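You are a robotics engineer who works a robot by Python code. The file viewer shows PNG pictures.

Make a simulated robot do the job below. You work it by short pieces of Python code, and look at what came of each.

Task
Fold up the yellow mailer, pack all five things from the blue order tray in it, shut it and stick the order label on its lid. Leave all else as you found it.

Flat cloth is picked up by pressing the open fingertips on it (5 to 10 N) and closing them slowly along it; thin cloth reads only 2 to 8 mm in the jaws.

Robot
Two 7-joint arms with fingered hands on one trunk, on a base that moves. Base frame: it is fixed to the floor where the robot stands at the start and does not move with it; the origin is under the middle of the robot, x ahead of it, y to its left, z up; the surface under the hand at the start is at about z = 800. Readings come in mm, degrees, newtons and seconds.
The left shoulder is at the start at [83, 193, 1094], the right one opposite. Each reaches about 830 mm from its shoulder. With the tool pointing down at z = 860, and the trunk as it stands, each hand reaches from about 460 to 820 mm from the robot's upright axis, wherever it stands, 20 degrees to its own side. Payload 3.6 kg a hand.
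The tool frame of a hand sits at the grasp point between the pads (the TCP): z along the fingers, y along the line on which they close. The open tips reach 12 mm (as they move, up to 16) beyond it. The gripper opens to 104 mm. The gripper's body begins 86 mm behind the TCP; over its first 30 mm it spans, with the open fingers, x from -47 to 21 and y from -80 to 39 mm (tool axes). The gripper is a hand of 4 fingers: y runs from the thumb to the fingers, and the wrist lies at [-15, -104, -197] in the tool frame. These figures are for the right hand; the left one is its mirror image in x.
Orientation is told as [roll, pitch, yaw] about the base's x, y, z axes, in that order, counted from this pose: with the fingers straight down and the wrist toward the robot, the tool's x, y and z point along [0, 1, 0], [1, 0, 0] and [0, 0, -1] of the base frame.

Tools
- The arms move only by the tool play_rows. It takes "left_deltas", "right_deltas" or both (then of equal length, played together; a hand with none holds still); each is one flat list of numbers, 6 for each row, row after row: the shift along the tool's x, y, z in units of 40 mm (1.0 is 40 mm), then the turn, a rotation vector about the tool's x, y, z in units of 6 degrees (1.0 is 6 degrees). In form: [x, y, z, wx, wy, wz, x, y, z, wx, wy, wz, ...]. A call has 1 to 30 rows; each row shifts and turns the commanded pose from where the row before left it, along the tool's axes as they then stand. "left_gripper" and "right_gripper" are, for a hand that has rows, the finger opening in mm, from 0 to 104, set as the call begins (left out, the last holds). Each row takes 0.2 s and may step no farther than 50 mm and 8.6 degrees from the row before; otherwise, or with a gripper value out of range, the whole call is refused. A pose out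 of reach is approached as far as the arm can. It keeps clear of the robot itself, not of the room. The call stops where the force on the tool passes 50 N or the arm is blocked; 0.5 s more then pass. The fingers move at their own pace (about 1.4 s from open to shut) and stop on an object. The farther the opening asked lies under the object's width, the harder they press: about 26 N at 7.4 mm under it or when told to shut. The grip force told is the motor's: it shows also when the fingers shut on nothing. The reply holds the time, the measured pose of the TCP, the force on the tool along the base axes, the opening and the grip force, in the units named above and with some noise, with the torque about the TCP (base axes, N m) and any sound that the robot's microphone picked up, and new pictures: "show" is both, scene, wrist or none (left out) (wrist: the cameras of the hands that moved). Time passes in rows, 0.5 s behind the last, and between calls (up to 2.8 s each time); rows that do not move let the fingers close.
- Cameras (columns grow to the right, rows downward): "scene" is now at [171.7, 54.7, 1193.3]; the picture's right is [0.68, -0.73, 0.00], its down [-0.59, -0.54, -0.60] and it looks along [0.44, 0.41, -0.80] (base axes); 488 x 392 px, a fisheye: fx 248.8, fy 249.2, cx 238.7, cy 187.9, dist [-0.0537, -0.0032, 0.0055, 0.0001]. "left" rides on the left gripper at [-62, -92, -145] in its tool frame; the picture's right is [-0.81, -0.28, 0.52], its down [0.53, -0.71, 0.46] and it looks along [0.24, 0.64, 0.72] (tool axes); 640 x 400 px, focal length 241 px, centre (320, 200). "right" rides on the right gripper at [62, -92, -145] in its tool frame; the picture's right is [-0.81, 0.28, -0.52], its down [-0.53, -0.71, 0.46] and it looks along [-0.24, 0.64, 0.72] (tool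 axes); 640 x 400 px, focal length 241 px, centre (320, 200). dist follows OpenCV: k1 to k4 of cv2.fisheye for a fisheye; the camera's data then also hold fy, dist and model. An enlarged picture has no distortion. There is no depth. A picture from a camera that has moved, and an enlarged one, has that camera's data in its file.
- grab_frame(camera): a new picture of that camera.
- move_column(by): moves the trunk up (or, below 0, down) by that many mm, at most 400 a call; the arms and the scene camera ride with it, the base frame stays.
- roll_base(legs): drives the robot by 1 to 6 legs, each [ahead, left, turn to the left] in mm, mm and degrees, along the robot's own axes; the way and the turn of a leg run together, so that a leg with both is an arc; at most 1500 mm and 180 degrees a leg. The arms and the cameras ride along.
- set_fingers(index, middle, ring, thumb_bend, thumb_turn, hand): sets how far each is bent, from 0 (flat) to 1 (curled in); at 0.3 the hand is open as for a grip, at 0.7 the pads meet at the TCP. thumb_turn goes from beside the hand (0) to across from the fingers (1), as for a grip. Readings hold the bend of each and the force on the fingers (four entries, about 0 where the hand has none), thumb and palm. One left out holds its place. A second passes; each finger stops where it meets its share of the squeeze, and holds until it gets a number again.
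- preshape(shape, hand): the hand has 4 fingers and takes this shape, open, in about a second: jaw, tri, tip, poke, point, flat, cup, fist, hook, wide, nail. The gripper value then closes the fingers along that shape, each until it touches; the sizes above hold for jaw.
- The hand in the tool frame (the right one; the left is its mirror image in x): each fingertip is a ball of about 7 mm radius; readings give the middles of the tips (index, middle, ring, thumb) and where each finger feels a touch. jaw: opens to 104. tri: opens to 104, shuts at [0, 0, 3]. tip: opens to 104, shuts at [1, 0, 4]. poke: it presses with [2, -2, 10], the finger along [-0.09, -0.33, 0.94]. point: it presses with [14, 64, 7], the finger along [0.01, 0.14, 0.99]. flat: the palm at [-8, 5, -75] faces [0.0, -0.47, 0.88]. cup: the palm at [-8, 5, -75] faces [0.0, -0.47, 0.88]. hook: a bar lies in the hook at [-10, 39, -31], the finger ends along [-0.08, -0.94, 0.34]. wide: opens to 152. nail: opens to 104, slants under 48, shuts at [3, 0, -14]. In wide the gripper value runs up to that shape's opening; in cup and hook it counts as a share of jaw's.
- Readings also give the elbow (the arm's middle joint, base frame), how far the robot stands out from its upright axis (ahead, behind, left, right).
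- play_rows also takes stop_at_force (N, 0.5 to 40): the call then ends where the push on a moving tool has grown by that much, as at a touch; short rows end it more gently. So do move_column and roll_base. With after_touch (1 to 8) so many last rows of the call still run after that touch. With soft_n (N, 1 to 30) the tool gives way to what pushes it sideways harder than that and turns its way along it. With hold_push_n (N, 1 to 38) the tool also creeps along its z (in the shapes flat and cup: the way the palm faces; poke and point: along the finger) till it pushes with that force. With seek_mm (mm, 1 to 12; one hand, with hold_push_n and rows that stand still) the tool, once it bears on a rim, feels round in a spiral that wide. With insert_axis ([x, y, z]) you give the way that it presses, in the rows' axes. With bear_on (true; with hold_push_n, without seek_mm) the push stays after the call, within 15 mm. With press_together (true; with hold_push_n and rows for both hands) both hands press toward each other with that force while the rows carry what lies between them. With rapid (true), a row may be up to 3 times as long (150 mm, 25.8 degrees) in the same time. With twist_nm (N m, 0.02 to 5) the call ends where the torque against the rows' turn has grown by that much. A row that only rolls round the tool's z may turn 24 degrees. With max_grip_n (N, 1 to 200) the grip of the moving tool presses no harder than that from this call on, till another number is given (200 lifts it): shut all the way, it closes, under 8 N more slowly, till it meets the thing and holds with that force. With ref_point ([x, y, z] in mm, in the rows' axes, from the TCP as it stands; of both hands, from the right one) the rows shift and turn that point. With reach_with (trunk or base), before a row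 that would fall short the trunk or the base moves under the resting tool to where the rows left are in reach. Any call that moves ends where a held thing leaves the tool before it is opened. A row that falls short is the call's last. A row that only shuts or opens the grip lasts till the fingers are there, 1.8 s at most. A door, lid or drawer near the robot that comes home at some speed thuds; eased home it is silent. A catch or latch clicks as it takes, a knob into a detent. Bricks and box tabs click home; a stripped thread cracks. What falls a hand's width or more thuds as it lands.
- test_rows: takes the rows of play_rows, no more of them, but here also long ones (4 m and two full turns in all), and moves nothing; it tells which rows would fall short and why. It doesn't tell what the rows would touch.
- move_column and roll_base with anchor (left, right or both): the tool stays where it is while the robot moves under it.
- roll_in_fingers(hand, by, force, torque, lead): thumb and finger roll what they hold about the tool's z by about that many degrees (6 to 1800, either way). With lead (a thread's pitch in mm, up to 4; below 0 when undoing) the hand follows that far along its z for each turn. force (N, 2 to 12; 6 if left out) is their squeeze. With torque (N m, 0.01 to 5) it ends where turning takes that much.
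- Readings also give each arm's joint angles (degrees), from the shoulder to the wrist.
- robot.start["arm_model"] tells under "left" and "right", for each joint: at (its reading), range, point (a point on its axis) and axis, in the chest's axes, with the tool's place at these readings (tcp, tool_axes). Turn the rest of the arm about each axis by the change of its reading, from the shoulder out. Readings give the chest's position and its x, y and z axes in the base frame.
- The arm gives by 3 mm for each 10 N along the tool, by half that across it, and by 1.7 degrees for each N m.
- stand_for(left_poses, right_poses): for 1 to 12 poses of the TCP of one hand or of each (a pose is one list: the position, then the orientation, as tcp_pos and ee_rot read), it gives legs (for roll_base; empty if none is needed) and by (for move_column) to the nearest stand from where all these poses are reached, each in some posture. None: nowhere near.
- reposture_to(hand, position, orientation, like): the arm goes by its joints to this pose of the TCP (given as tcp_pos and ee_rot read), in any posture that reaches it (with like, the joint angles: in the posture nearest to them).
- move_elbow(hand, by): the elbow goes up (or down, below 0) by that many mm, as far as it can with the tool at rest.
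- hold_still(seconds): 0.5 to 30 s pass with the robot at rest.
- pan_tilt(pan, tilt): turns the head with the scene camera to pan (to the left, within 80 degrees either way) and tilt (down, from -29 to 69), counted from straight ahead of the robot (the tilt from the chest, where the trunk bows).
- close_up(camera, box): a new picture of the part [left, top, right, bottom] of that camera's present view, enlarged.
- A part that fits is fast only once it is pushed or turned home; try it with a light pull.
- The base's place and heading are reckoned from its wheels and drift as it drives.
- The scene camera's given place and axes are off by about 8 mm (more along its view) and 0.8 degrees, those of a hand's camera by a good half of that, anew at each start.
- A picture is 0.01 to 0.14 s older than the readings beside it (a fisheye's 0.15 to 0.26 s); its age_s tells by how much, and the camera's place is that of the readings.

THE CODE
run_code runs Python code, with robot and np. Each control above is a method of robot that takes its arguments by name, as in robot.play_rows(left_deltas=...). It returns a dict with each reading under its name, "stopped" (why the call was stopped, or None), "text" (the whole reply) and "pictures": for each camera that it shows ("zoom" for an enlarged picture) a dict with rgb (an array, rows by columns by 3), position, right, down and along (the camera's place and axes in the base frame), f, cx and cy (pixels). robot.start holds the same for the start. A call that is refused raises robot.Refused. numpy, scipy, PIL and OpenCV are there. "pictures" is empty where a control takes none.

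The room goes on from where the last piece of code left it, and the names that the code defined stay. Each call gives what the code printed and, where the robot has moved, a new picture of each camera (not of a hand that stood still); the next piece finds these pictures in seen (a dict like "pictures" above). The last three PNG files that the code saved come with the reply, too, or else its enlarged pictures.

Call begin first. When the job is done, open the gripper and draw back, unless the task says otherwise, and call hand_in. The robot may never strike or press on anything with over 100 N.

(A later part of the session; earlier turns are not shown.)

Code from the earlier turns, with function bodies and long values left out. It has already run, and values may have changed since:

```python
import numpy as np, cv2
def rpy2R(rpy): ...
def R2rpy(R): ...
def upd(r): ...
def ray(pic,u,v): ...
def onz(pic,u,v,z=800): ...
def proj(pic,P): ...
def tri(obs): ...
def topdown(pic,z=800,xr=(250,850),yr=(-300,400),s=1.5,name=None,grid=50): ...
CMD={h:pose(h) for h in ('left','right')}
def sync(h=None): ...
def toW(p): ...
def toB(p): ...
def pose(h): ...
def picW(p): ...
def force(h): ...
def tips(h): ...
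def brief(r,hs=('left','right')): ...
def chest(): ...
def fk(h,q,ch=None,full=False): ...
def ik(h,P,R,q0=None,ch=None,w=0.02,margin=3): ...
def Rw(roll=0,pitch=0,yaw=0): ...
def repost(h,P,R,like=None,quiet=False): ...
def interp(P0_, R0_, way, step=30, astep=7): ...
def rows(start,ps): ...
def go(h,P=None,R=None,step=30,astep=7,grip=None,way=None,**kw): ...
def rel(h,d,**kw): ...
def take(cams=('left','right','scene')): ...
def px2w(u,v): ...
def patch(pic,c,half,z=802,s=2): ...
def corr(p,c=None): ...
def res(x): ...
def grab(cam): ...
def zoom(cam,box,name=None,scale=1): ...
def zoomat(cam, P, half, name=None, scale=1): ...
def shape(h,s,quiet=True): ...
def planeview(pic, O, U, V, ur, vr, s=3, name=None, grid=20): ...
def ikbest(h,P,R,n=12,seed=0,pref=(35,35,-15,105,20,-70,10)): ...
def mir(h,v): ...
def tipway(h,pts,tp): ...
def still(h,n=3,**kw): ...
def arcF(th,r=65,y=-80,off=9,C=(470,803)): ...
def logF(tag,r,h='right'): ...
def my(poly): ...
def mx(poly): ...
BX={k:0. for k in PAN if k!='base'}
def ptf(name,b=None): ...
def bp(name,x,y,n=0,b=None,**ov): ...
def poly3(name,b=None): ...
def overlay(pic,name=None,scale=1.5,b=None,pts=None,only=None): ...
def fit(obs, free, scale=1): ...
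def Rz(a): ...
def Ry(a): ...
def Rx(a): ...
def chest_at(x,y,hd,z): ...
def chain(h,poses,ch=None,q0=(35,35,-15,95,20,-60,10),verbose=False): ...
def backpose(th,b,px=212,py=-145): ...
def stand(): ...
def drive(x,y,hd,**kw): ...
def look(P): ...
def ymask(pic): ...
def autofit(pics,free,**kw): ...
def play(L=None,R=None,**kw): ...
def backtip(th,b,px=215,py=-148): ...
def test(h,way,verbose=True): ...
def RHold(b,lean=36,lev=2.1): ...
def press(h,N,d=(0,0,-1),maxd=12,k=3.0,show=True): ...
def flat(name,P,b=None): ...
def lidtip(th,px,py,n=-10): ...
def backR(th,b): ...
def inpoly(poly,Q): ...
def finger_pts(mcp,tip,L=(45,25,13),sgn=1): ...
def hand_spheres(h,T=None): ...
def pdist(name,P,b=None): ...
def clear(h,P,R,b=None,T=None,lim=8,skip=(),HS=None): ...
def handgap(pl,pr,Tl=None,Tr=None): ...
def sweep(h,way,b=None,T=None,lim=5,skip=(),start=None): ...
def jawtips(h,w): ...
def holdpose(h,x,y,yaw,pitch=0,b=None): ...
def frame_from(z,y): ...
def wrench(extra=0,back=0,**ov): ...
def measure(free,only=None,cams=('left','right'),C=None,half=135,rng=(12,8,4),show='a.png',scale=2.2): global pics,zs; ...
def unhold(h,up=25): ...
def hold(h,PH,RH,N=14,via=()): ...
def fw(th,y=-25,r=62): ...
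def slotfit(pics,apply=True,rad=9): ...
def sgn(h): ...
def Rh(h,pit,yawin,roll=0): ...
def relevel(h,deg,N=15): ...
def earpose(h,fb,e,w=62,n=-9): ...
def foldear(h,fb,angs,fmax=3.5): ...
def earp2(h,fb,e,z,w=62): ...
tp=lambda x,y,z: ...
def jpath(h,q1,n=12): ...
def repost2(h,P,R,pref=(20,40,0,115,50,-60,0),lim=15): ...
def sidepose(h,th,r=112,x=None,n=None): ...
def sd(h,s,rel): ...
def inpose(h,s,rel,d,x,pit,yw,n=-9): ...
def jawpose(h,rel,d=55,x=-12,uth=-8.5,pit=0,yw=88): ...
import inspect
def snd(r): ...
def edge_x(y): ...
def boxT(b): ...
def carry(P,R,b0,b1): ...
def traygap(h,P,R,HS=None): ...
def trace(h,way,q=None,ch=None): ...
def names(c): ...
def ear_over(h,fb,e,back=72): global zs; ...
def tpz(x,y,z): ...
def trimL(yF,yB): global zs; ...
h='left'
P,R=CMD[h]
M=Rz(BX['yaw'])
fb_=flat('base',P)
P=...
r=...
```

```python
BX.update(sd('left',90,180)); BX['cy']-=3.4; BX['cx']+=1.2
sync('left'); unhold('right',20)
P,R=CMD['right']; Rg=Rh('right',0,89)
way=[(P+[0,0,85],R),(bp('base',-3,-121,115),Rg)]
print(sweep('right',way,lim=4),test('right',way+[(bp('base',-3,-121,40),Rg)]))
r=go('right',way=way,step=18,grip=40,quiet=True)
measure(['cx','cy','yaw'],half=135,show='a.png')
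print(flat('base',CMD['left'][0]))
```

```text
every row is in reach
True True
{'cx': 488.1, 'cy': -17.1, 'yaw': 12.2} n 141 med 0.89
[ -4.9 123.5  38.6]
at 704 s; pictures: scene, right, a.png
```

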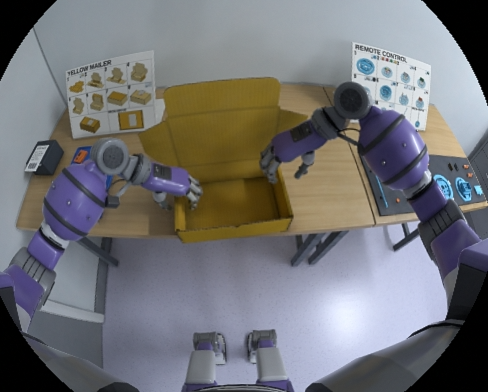

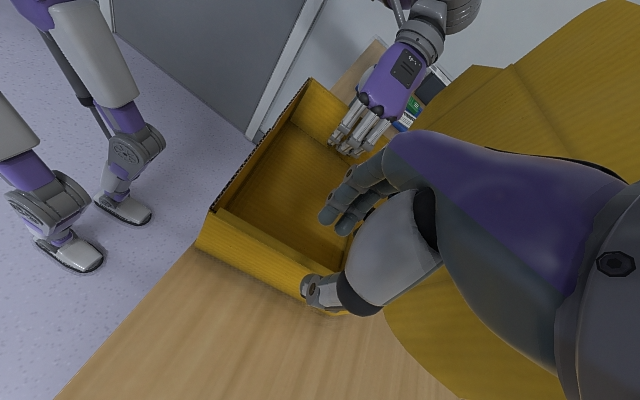

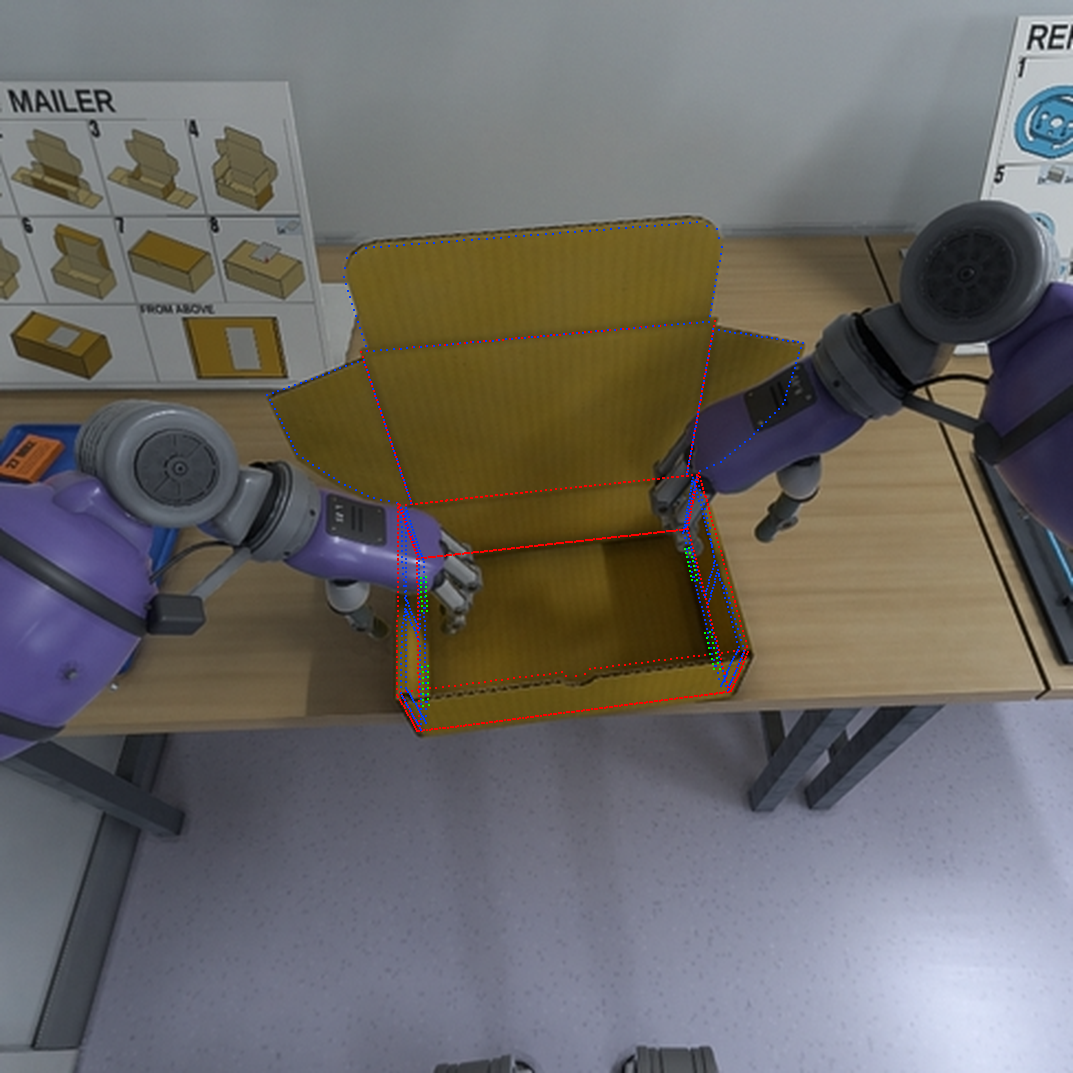

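```python
go('right',bp('base',-3,-122,42),Rh('right',0,89),step=15,quiet=True)
go('left',bp('base',-3,123.5,40),Rh('left',0,89),step=5,quiet=True)
r=play(L=[CMD['left']]*8,R=[CMD['right']]*8,left_gripper=0,right_gripper=0,max_grip_n=9,quiet=True)
print(r['left_grip_width'],r['right_grip_width'],force('left'),force('right'))
tgt=dict(BX); tgt.update(cx=494,cy=58,yaw=6.4)
Ls=[];Rs_=[]
for s_ in np.linspace(0,1,17)[1:]:
    b=dict(BX); b.update({k:BX[k]+(tgt[k]-BX[k])*s_ for k in ('cx','cy','yaw')})
    Ls.append(carry(*CMD['left'],BX,b)); Rs_.append(carry(*CMD['right'],BX,b))
if test('left',[Ls[-1]]) and test('right',[Rs_[-1]]):
    r=play(L=Ls,R=Rs_,quiet=True); print(r['stopped'],force('left'),force('right'))
    BX.update({k:tgt[k] for k in ('cx','cy','yaw')})
    r=play(L=[CMD['left']]*4,R=[CMD['right']]*4,left_gripper=40,right_gripper=40,quiet=True); sync()
    r=play(L=interp(*CMD['left'],[(CMD['left'][0]+[0,0,80],CMD['left'][1])],20,5),R=interp(*CMD['right'],[(CMD['right'][0]+[0,0,80],CMD['right'][1])],20,5),quiet=True)
    measure(['cx','cy','yaw'],half=135,show='a.png')
```

```text
2.2 10.4 [ 1.5 -2.1  2.2] [-0.3  1.5 -0.2]
every row is in reach
every row is in reach
None [-0.7 -1.8  1.6] [-0.9  2.2 -0.1]
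  (resync right by 2.6 mm 0.1 deg)
{'cx': 495.4, 'cy': 58.7, 'yaw': 6.4} n 149 med 1.59
at 716 s; pictures: scene, right, left, a.png
```

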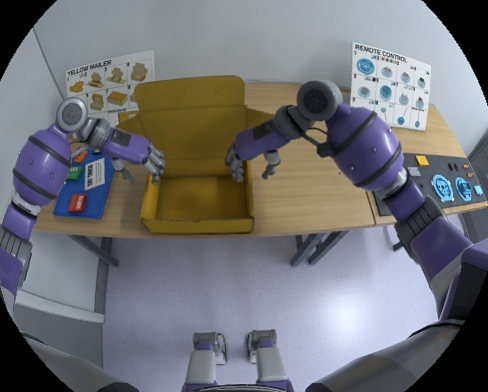

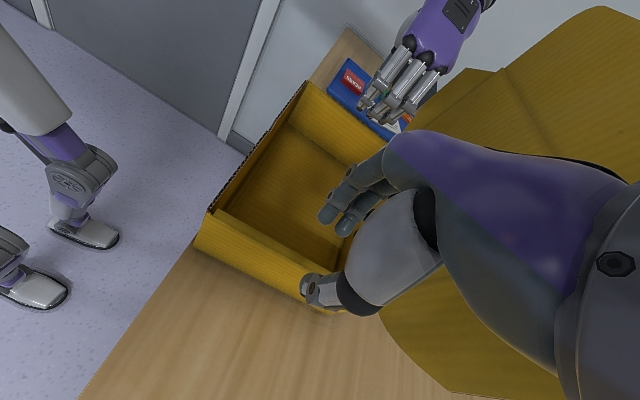

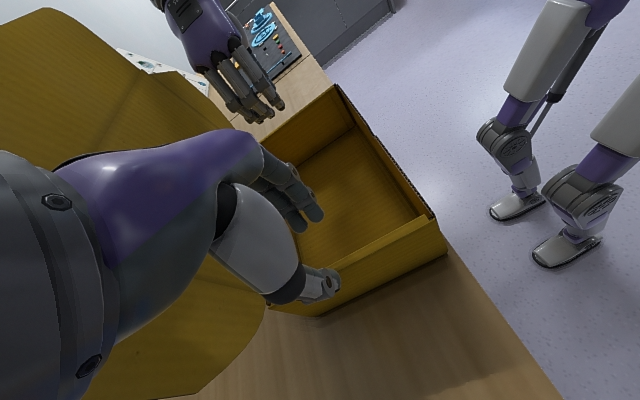

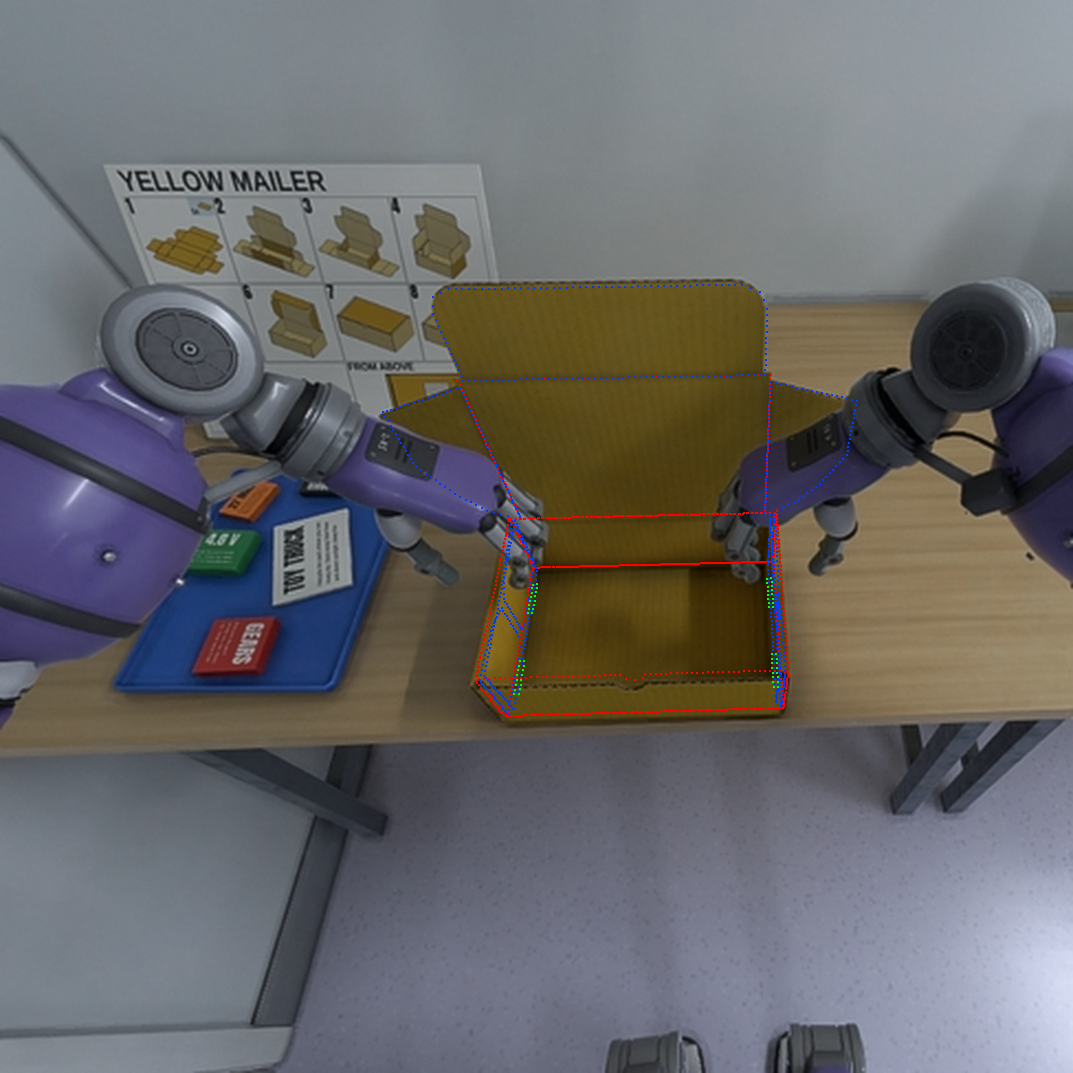

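```python
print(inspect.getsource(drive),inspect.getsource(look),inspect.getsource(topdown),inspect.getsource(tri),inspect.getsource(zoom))
wl=[(CMD['left'][0]+[-30,10,30],CMD['left'][1]),(np.array([400,230,960.]),Rw(0,0,-35))]
wr=[(CMD['right'][0]+[-30,-30,30],CMD['right'][1]),(np.array([440,-280,950.]),Rw(0,0,45))]
ok=sweep('left',wl,lim=8) and sweep('right',wr,lim=8) and test('left',wl) and test('right',wr)
if ok:
    r=play(L=interp(*CMD['left'],wl,25,6),R=interp(*CMD['right'],wr,25,6),quiet=True)
    print(r['left_joint angles'],r['right_joint angles'])
    TV1=zoomat('scene',np.array([560,450,810.]),55,'a.png',2)
```

```text
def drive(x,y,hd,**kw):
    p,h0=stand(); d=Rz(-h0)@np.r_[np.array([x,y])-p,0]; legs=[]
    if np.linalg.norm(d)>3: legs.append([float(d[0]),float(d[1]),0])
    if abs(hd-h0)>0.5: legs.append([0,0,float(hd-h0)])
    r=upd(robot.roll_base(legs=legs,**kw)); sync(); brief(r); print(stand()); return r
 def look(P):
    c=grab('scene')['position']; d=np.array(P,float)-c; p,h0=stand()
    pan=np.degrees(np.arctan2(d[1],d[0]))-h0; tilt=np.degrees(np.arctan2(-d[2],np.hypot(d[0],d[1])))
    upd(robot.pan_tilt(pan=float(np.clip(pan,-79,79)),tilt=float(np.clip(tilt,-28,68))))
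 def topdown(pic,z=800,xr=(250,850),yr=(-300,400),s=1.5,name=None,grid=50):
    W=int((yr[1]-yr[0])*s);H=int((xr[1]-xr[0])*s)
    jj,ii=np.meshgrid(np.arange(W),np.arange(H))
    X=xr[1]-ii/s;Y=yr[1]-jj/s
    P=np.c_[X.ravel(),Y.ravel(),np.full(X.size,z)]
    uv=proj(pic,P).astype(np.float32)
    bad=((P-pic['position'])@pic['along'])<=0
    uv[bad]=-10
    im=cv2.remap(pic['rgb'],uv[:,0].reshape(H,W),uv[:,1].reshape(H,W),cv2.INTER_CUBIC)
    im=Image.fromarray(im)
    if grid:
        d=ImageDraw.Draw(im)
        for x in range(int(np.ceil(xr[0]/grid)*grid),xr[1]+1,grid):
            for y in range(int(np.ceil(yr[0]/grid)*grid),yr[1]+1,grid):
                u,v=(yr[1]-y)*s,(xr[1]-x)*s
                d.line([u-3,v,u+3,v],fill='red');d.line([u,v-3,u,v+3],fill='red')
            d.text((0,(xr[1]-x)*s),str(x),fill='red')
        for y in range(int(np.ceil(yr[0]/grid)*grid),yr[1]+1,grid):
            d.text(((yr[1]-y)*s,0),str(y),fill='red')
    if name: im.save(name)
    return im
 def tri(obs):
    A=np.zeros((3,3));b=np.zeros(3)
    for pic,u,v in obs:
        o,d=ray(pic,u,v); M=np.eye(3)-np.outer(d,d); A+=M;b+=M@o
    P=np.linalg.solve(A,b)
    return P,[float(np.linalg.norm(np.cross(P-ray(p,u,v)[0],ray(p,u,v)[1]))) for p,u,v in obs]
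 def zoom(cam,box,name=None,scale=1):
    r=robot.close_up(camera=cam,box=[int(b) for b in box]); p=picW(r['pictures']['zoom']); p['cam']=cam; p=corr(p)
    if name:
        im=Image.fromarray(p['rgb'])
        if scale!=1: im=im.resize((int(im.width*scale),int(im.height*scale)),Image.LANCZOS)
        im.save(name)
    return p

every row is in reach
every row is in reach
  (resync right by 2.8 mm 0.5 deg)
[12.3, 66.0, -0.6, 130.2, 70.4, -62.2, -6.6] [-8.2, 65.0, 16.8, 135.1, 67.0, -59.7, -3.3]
at 719 s; pictures: scene, right, left, a.png
```

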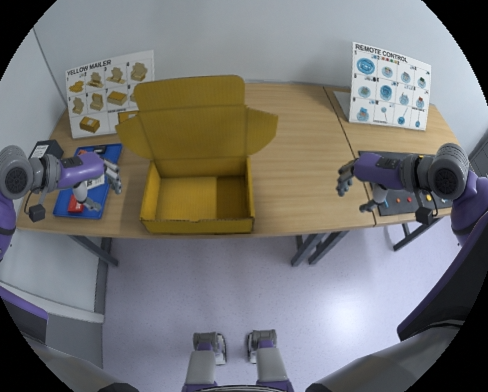

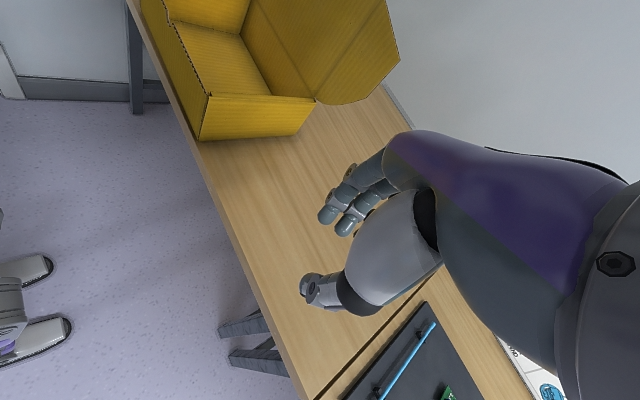

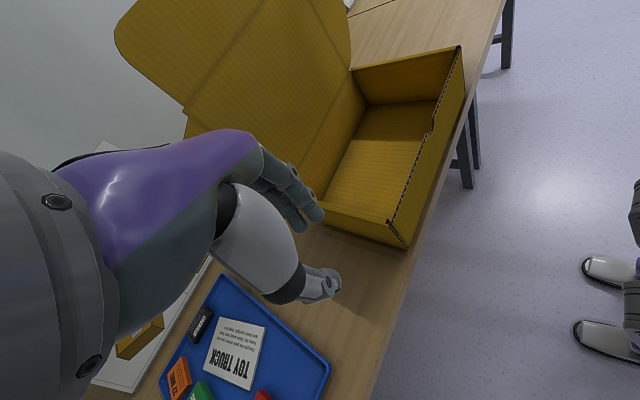

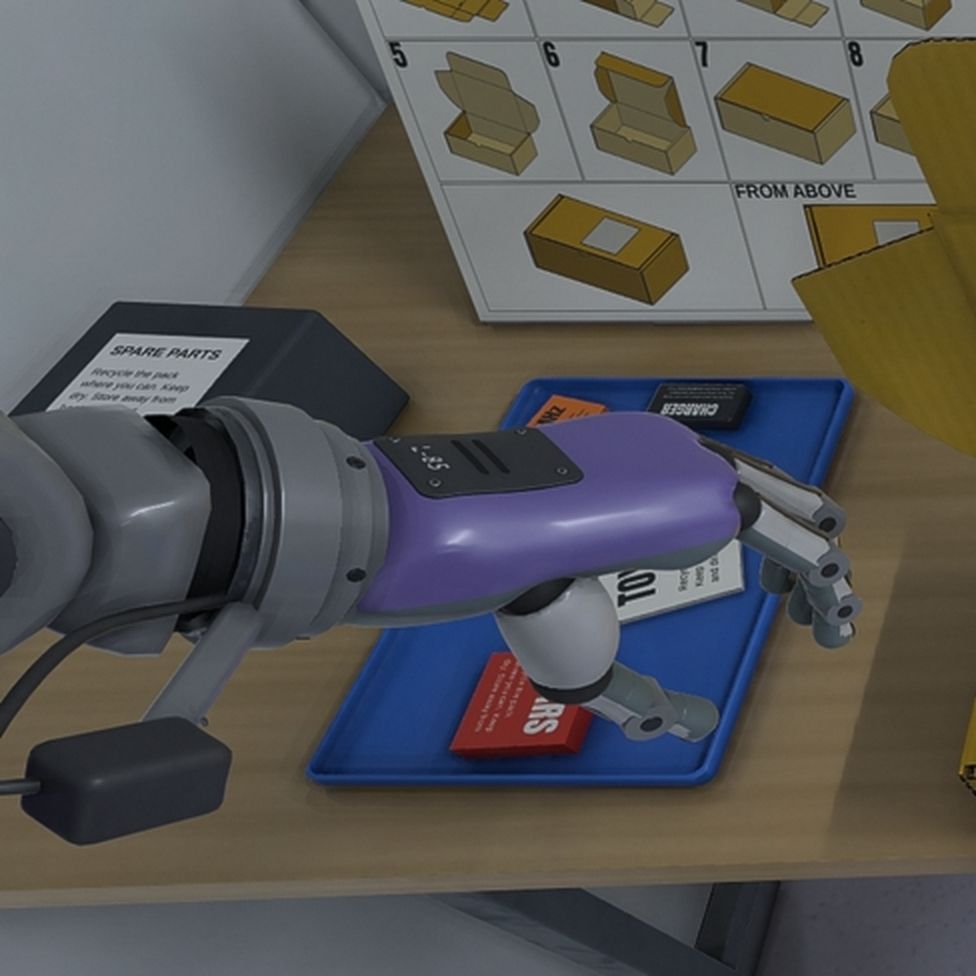

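```python
wr=[(np.array([450,-400,950.]),Rw(0,0,25))]
if test('right',wr): go('right',way=wr,step=30,quiet=True)
r=drive(50,150,7.0)
look([540,300,800])
measure(['cx','cy','yaw'],half=120,show='a.png')
TV2=zoomat('scene',np.array([560,450,810.]),62,'b.png',2)
```

```text
every row is in reach
  (resync right by 3.2 mm 0.5 deg)
L p=[386.1 443.1 959.2] rpy=[  0.1  -0.1 -35.7] F=[ 0.1 -0.1 -0.6] T=[0.03, -0.01, -0.01] w=39.8 gf=0.1 ff=[0.0, 0.0, 0.0, 0.0, 0.0, 0.1] q=[ 12  66  -1 130  70 -62  -7]
R p=[ 430.7 -186.4  949.5] rpy=[-0.1  0.4 24.8] F=[ 0.   0.4 -0.3] T=[-0.01, 0.01, 0.0] w=40.3 gf=0.0 ff=[0.1, 0.0, 0.0, 0.0, 0.1, 0.0] q=[-20  54  39 126  69 -64  -8]
(array([ 51.2, 155.9]), 7.0)
{'cx': 496.5, 'cy': 59.5, 'yaw': 7.3} n 202 med 1.49
at 724 s; pictures: scene, right, left, a.png, b.png
```

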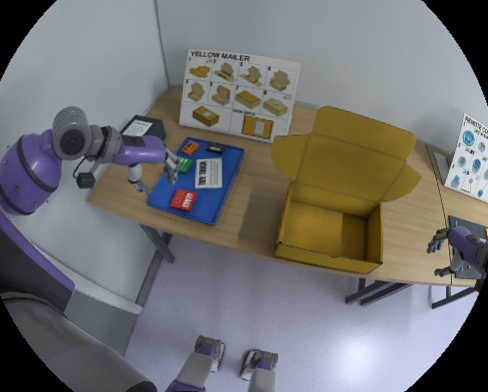

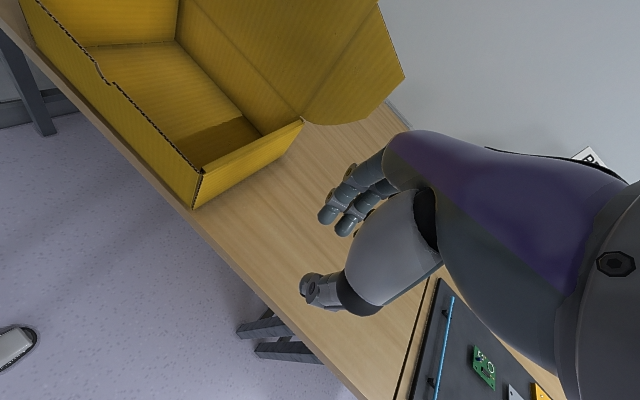

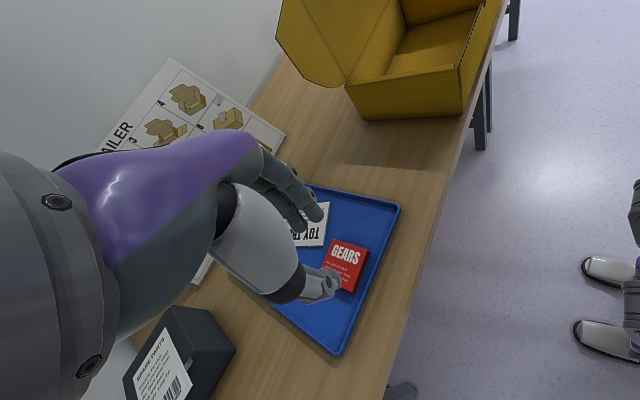

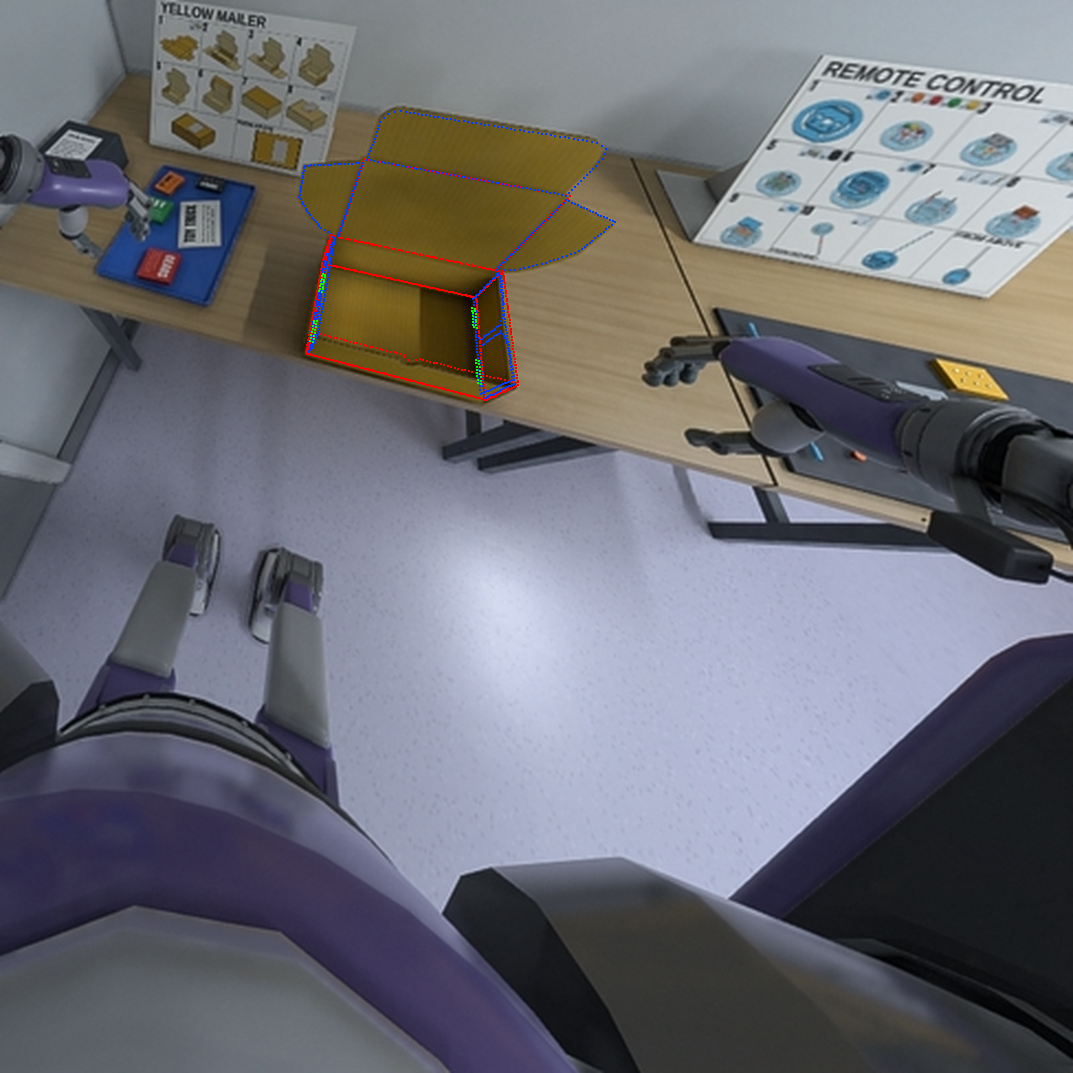

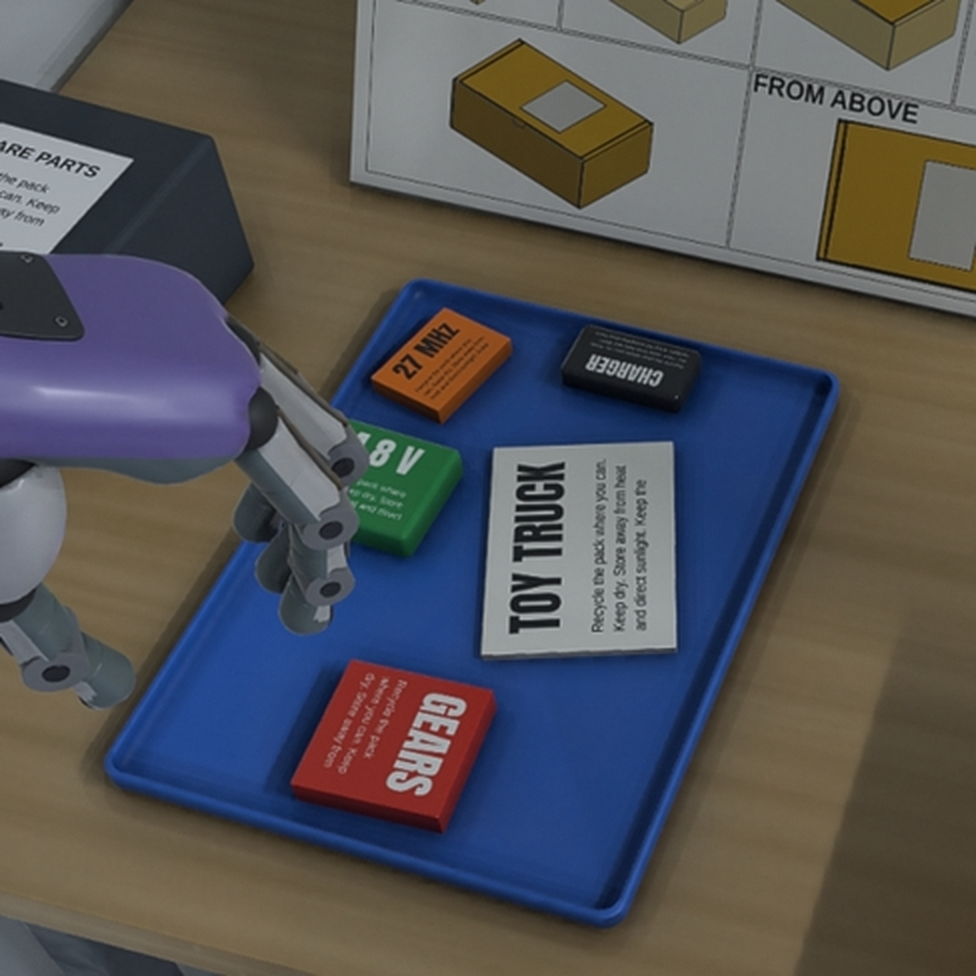

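```python
def campose(h,P,R):
    m=1 if h=='left' else -1
    pos=np.array([-62*m,-92,-145.]); rt=np.array([-0.81,-0.28*m,0.52*m]); dn=np.array([0.53*m,-0.71,0.46]); al=np.array([0.24*m,0.64,0.72])
    return P+R@pos,R@rt,R@dn,R@al
def camuv(h,P,R,X):
    c,rt,dn,al=campose(h,P,R); D=np.atleast_2d(X)-c; z=D@al; return np.c_[320+241*(D@rt)/z,200+241*(D@dn)/z,z]
def visible(h,uv,m=25):
    u,v,z=uv.T; u=u if h=='left' else 640-u
    return (z>30)&(u>m)&(u<640-m)&(v>m)&(v<400-m)&~((u<345+m)&(v>125-m)&(v<310+m))&~((u<140+m)&(v>125-m))
C0={n:onz(TV2,u/2,v/2,z) for n,(u,v,z) in dict(gears=(395,735,825),book=(582,547,810),green=(385,480,825),orange=(442,358,818),black=(632,358,820)).items()}
print({k:np.round(v) for k,v in C0.items()})
XX=np.array(list(C0.values())); cand=[]
for yw in (-80,-50,-20,10,40):
  for x in (380,430,480,530,580):
    for y in (300,350,400,450,500,550):
      for z in (930,980):
        P=np.array([x,y,z],float); R=Rw(0,0,yw); uv=camuv('left',P,R,XX)
        if visible('left',uv,22).all():
            q,e,er=ik('left',P,R)
            if e<1: cand.append((np.linalg.norm(XX-campose('left',P,R)[0],axis=1).max(),yw,x,y,z,np.round(q)))
for c in sorted(cand,key=lambda a:a[0])[:14]: print(c)
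```

```text
{'gears': array([442., 438., 825.]), 'book': array([554., 421., 810.]), 'green': array([544., 501., 825.]), 'orange': array([617., 517., 818.]), 'black': array([646., 442., 820.])}
(np.float64(322.13254399919765), 40, 480, 550, 930, array([ 33.,  40.,  -9., 115.,  16., -93.,  50.]))
(np.float64(323.09941454980265), 10, 530, 550, 930, array([ 40.,  45., -13., 102.,  37., -74.,  21.]))
(np.float64(330.9919672113316), 40, 480, 500, 930, array([ 34.,  34., -14., 119.,   9., -99.,  52.]))
(np.float64(354.898197694624), 40, 430, 550, 930, array([ 21.,  43.,  -2., 125.,  17., -94.,  52.]))
(np.float64(355.6653953303047), 10, 480, 550, 930, array([ 28.,  51.,  -6., 112.,  39., -74.,  25.]))
(np.float64(358.94303549663624), 40, 430, 500, 930, array([  25.,   37.,   -9.,  129.,   10., -100.,   54.]))
(np.float64(360.25485434545845), -20, 580, 550, 980, array([ 59.,  44., -19.,  82.,  61., -76., -19.]))
(np.float64(363.00051777290207), 40, 480, 550, 980, array([  39.,   44.,  -10.,  118.,   21., -100.,   51.]))
(np.float64(363.85880734486176), 10, 530, 550, 980, array([ 45.,  48., -13., 105.,  41., -81.,  23.]))
(np.float64(371.1545262534558), 40, 480, 500, 980, array([  41.,   37.,  -15.,  122.,   15., -107.,   53.]))
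(np.float64(391.3260604028178), 40, 380, 550, 930, array([  9.,  42.,   7., 133.,  18., -93.,  51.]))
(np.float64(392.36810615402015), 40, 430, 550, 980, array([  28.,   48.,   -3.,  128.,   24., -101.,   55.]))
(np.float64(393.06217502509946), 10, 480, 550, 980, array([ 33.,  55.,  -6., 115.,  44., -79.,  27.]))
(np.float64(394.38514051133615), 40, 380, 500, 930, array([  13.,   38.,   -2.,  138.,   10., -100.,   54.]))
at 724 s; pictures: none, as the robot has not moved
```

```python
w=[(np.array([430,520,975.]),Rw(0,0,38))]
if test('left',w):
    r=go('left',way=w,step=30,quiet=True); print(r['left_joint angles'],r['stands out'])
    pl=grab('left'); uv=proj(pl,XX); print(uv)
    u0,v0=uv.min(0)-45; u1,v1=uv.max(0)+45
    TV3=zoom('left',[max(u0,0),max(v0,0),min(u1,640),min(v1,400)],'a.png',2)
    TV2=zoomat('scene',np.array([560,450,810.]),55,'b.png',2)
```

```text
every row is in reach
[29.5, 49.4, -9.3, 130.9, 24.0, -101.1, 59.2] [477.0, 260.0, 505.0, 528.0]
[[461.4 292.7]
 [486.3 200.7]
 [411.9 200.6]
 [409.3 158.9]
 [469.6 135.7]]
at 727 s; pictures: scene, left, a.png, b.png
```

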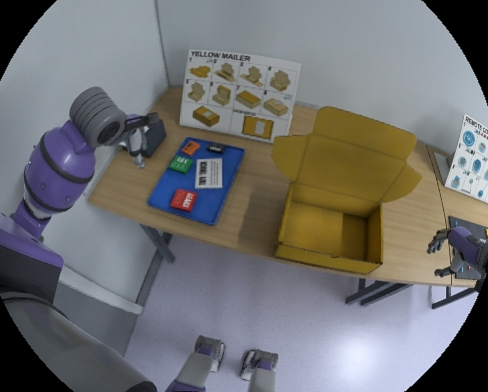

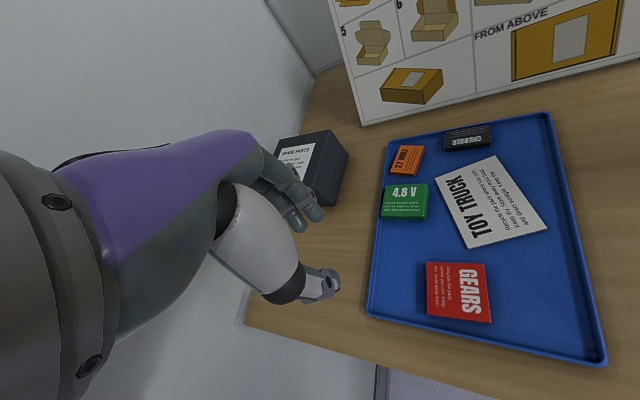

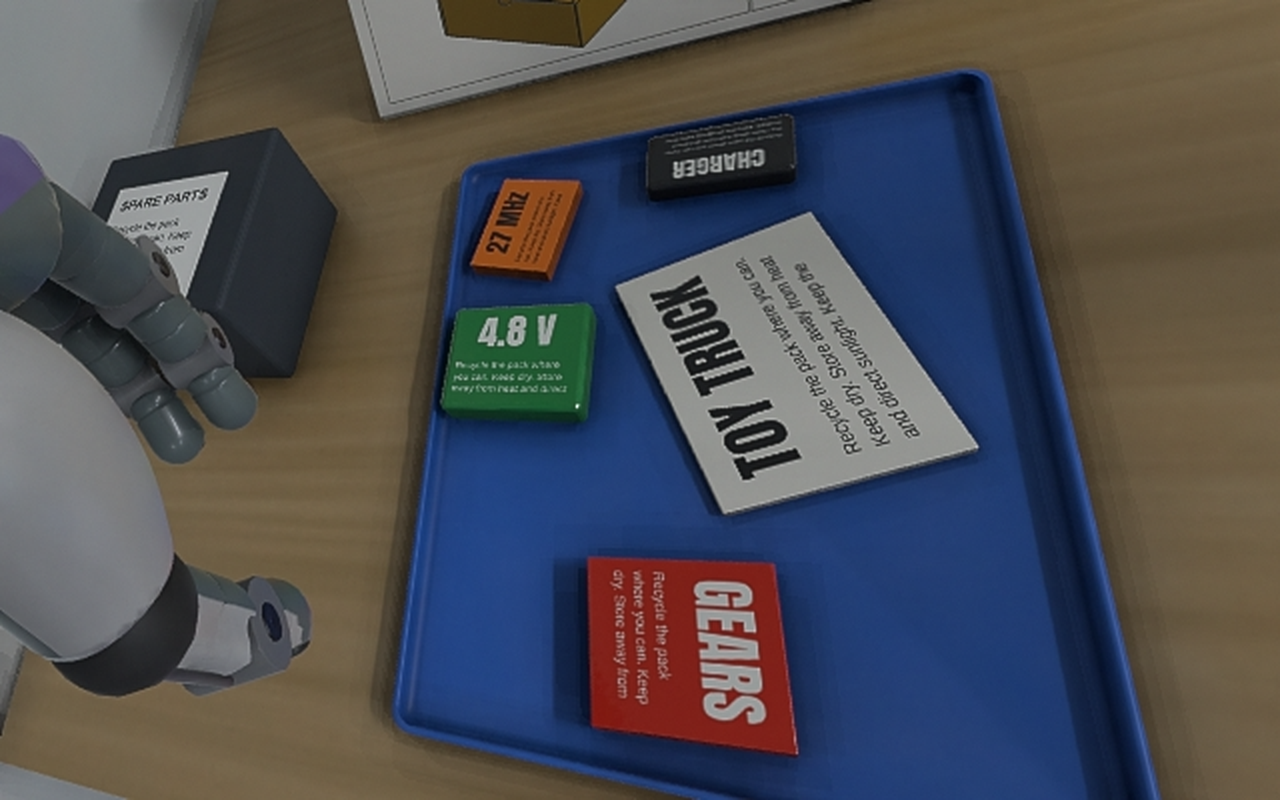

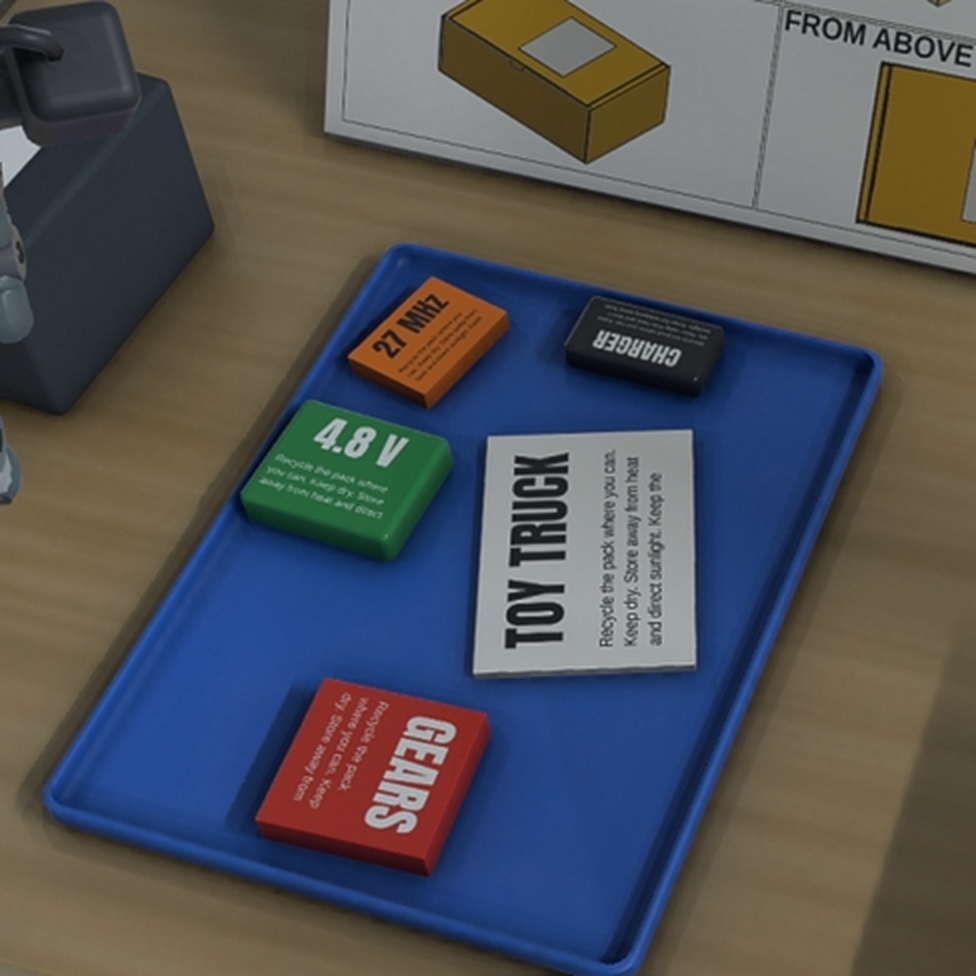

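```python
A_=dict(gears=[(588,557),(774,563),(797,751),(591,725)],book=[(616,286),(811,212),(978,447),(724,513)],green=[(457,307),(592,303),(583,404),(441,400)],orange=[(504,179),(580,181),(550,273),(471,264)],black=[(648,134),(790,114),(795,165),(647,183)])
B_=dict(gears=[(325,678),(488,711),(428,857),(257,816)],book=[(487,436),(692,430),(696,665),(472,672)],green=[(309,399),(452,438),(390,543),(241,497)],orange=[(431,277),(508,312),(425,394),(348,353)],black=[(594,295),(724,324),(700,378),(565,346)])
BOT=dict(gears=(430,875),book=(696,671),green=(392,561),orange=(427,408),black=(697,396))
IT={}
for n in A_:
    Q=[tri([(TV3,a[0]/2,a[1]/2),(TV2,b[0]/2,b[1]/2)]) for a,b in zip(A_[n],B_[n])]; C=np.array([q[0] for q in Q])
    zt=C[:,2].mean(); Ca=np.array([onz(TV3,a[0]/2,a[1]/2,zt) for a in A_[n]])
    e1=(C[1]-C[0]+C[2]-C[3])/2; e2=(C[0]-C[3]+C[1]-C[2])/2
    hh=min(np.arange(0,40,0.25),key=lambda t:np.linalg.norm(proj(TV2,C[2]-[0,0,t])[0]-proj(TV2,C[2])[0]-(np.array(BOT[n])-B_[n][2])/2))
    yaw=(np.degrees(np.arctan2(e2[1],e2[0]))+np.degrees(np.arctan2(e1[1],e1[0]))+90)/2
    IT[n]=dict(c=C.mean(0),lx=np.linalg.norm(e2[:2]),ly=np.linalg.norm(e1[:2]),yaw=yaw,h=hh)
    print(n,np.round(C.mean(0),1),'z',np.round(C[:,2],1),'lx %.1f ly %.1f yaw %.1f h %.1f'%(IT[n]['lx'],IT[n]['ly'],yaw,hh),'res',np.round(np.mean([q[1] for q in Q]),1))
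for a,b in zip([(465,165),(985,70),(395,725)],[(398,243),(880,355),(45,805)]): print('tray',tri([(TV3,a[0]/2,a[1]/2),(TV2,b[0]/2,b[1]/2)]))
print('sheet',tri([(TV3,381/2,119/2),(TV2,325/2,135/2)]),'printer',tri([(TV3,338/2,212/2),(TV2,215/2,230/2)]),tri([(TV3,292/2,377/2),(TV2,63/2,414/2)]),tri([(TV3,277/2,128/2),(TV2,168/2,80/2)]))
topdown(TV3,z=815,xr=(380,720),yr=(320,600),s=3,name='c.png')
```

```text
gears [447.1 444.3 813.2] z [812.1 813.1 812.  815.7] lx 55.9 ly 56.1 yaw 8.6 h 10.8 res 1.2
book [560.2 425.3 802.7] z [802.  801.7 802.5 804.7] lx 106.8 ly 74.8 yaw 25.4 h 3.5 res 0.5
green [557.4 519.1 805.3] z [802.4 811.2 805.7 802. ] lx 47.7 ly 62.3 yaw -0.2 h 9.8 res 0.5
orange [628.5 525.6 804.2] z [798.8 801.9 810.1 806. ] lx 55.8 ly 39.9 yaw -8.9 h 7.2 res 0.5
black [657.4 448.1 806.7] z [805.7 808.1 806.9 806.1] lx 27.9 ly 54.0 yaw 3.2 h 9.5 res 0.7
tray (array([679.1, 569.1, 791.5]), [0.4232994833564123, 0.4232994833563789])
tray (array([679.7, 362.1, 808.4]), [0.3578498733329415, 0.3578498733328067])
tray (array([396.2, 535.8, 808.8]), [1.4628274944314432, 1.462827494431397])
sheet (array([732.3, 636.1, 783.4]), [0.5202282035330604, 0.5202282035332497]) printer (array([669.3, 653.4, 775.7]), [0.611929546314185, 0.6119295463142274]) (array([541. , 630.1, 804.4]), [1.133692614702441, 1.1336926147024335]) (array([689. , 671.4, 833.4]), [0.7614442822587412, 0.7614442822586688])
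at 727 s; pictures: c.png
```

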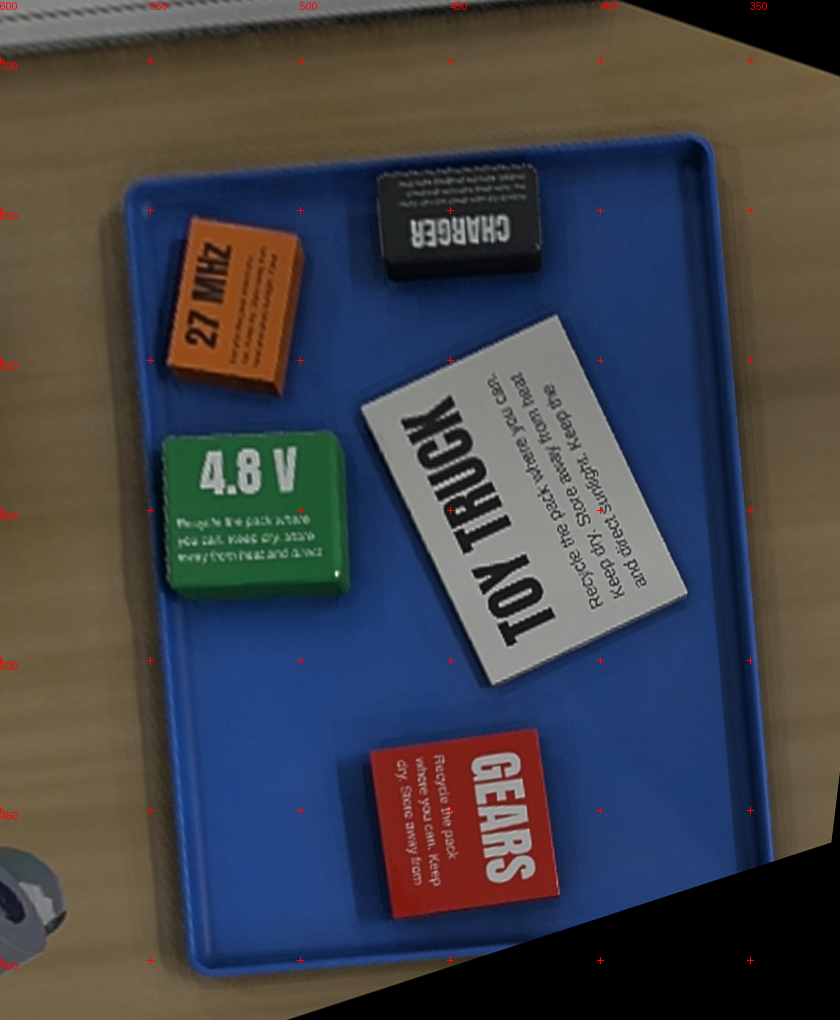

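```python
w=[(np.array([520,520,985.]),Rw(0,0,5)),(np.array([590,520,985.]),Rw(0,0,-35))]
print(camuv('left',*w[-1],XX), campose('left',*w[-1])[0])
trace('left',w)
if test('left',w):
    r=go('left',way=w,step=30,quiet=True); print(r['left_joint angles'],r['stands out'],r['left_elbow'])
    pl=grab('left'); uv=proj(pl,XX); print(uv)
    u0,v0=uv.min(0)-50; u1,v1=uv.max(0)+50
    TV4=zoom('left',[max(u0,0),max(v0,0),min(u1,640),min(v1,400)],'a.png',2)
```

```text
[[580.9 292.3 209.2]
 [453.8 233.8 297.2]
 [431.9 294.8 266.4]
 [372.3 276.9 316.9]
 [379.1 220.3 347.4]] [ 479.1  522.  1130. ]
[520. 520. 985.] [ 44.  47. -13. 110.  42. -83.  21.] 0.0 0.0
[590. 520. 985.] [ 64.  37. -16.  76.  63. -83. -35.] 0.0 0.0
every row is in reach
[65.5, 41.7, -23.2, 75.7, 69.5, -78.7, -33.4] [652.0, 260.0, 476.0, 528.0] [23.2, 564.4, 1102.7]
[[576.4 290.6]
 [450.5 232.5]
 [428.3 293.6]
 [369.3 276. ]
 [376.5 219.4]]
at 730 s; pictures: scene, left, a.png
```

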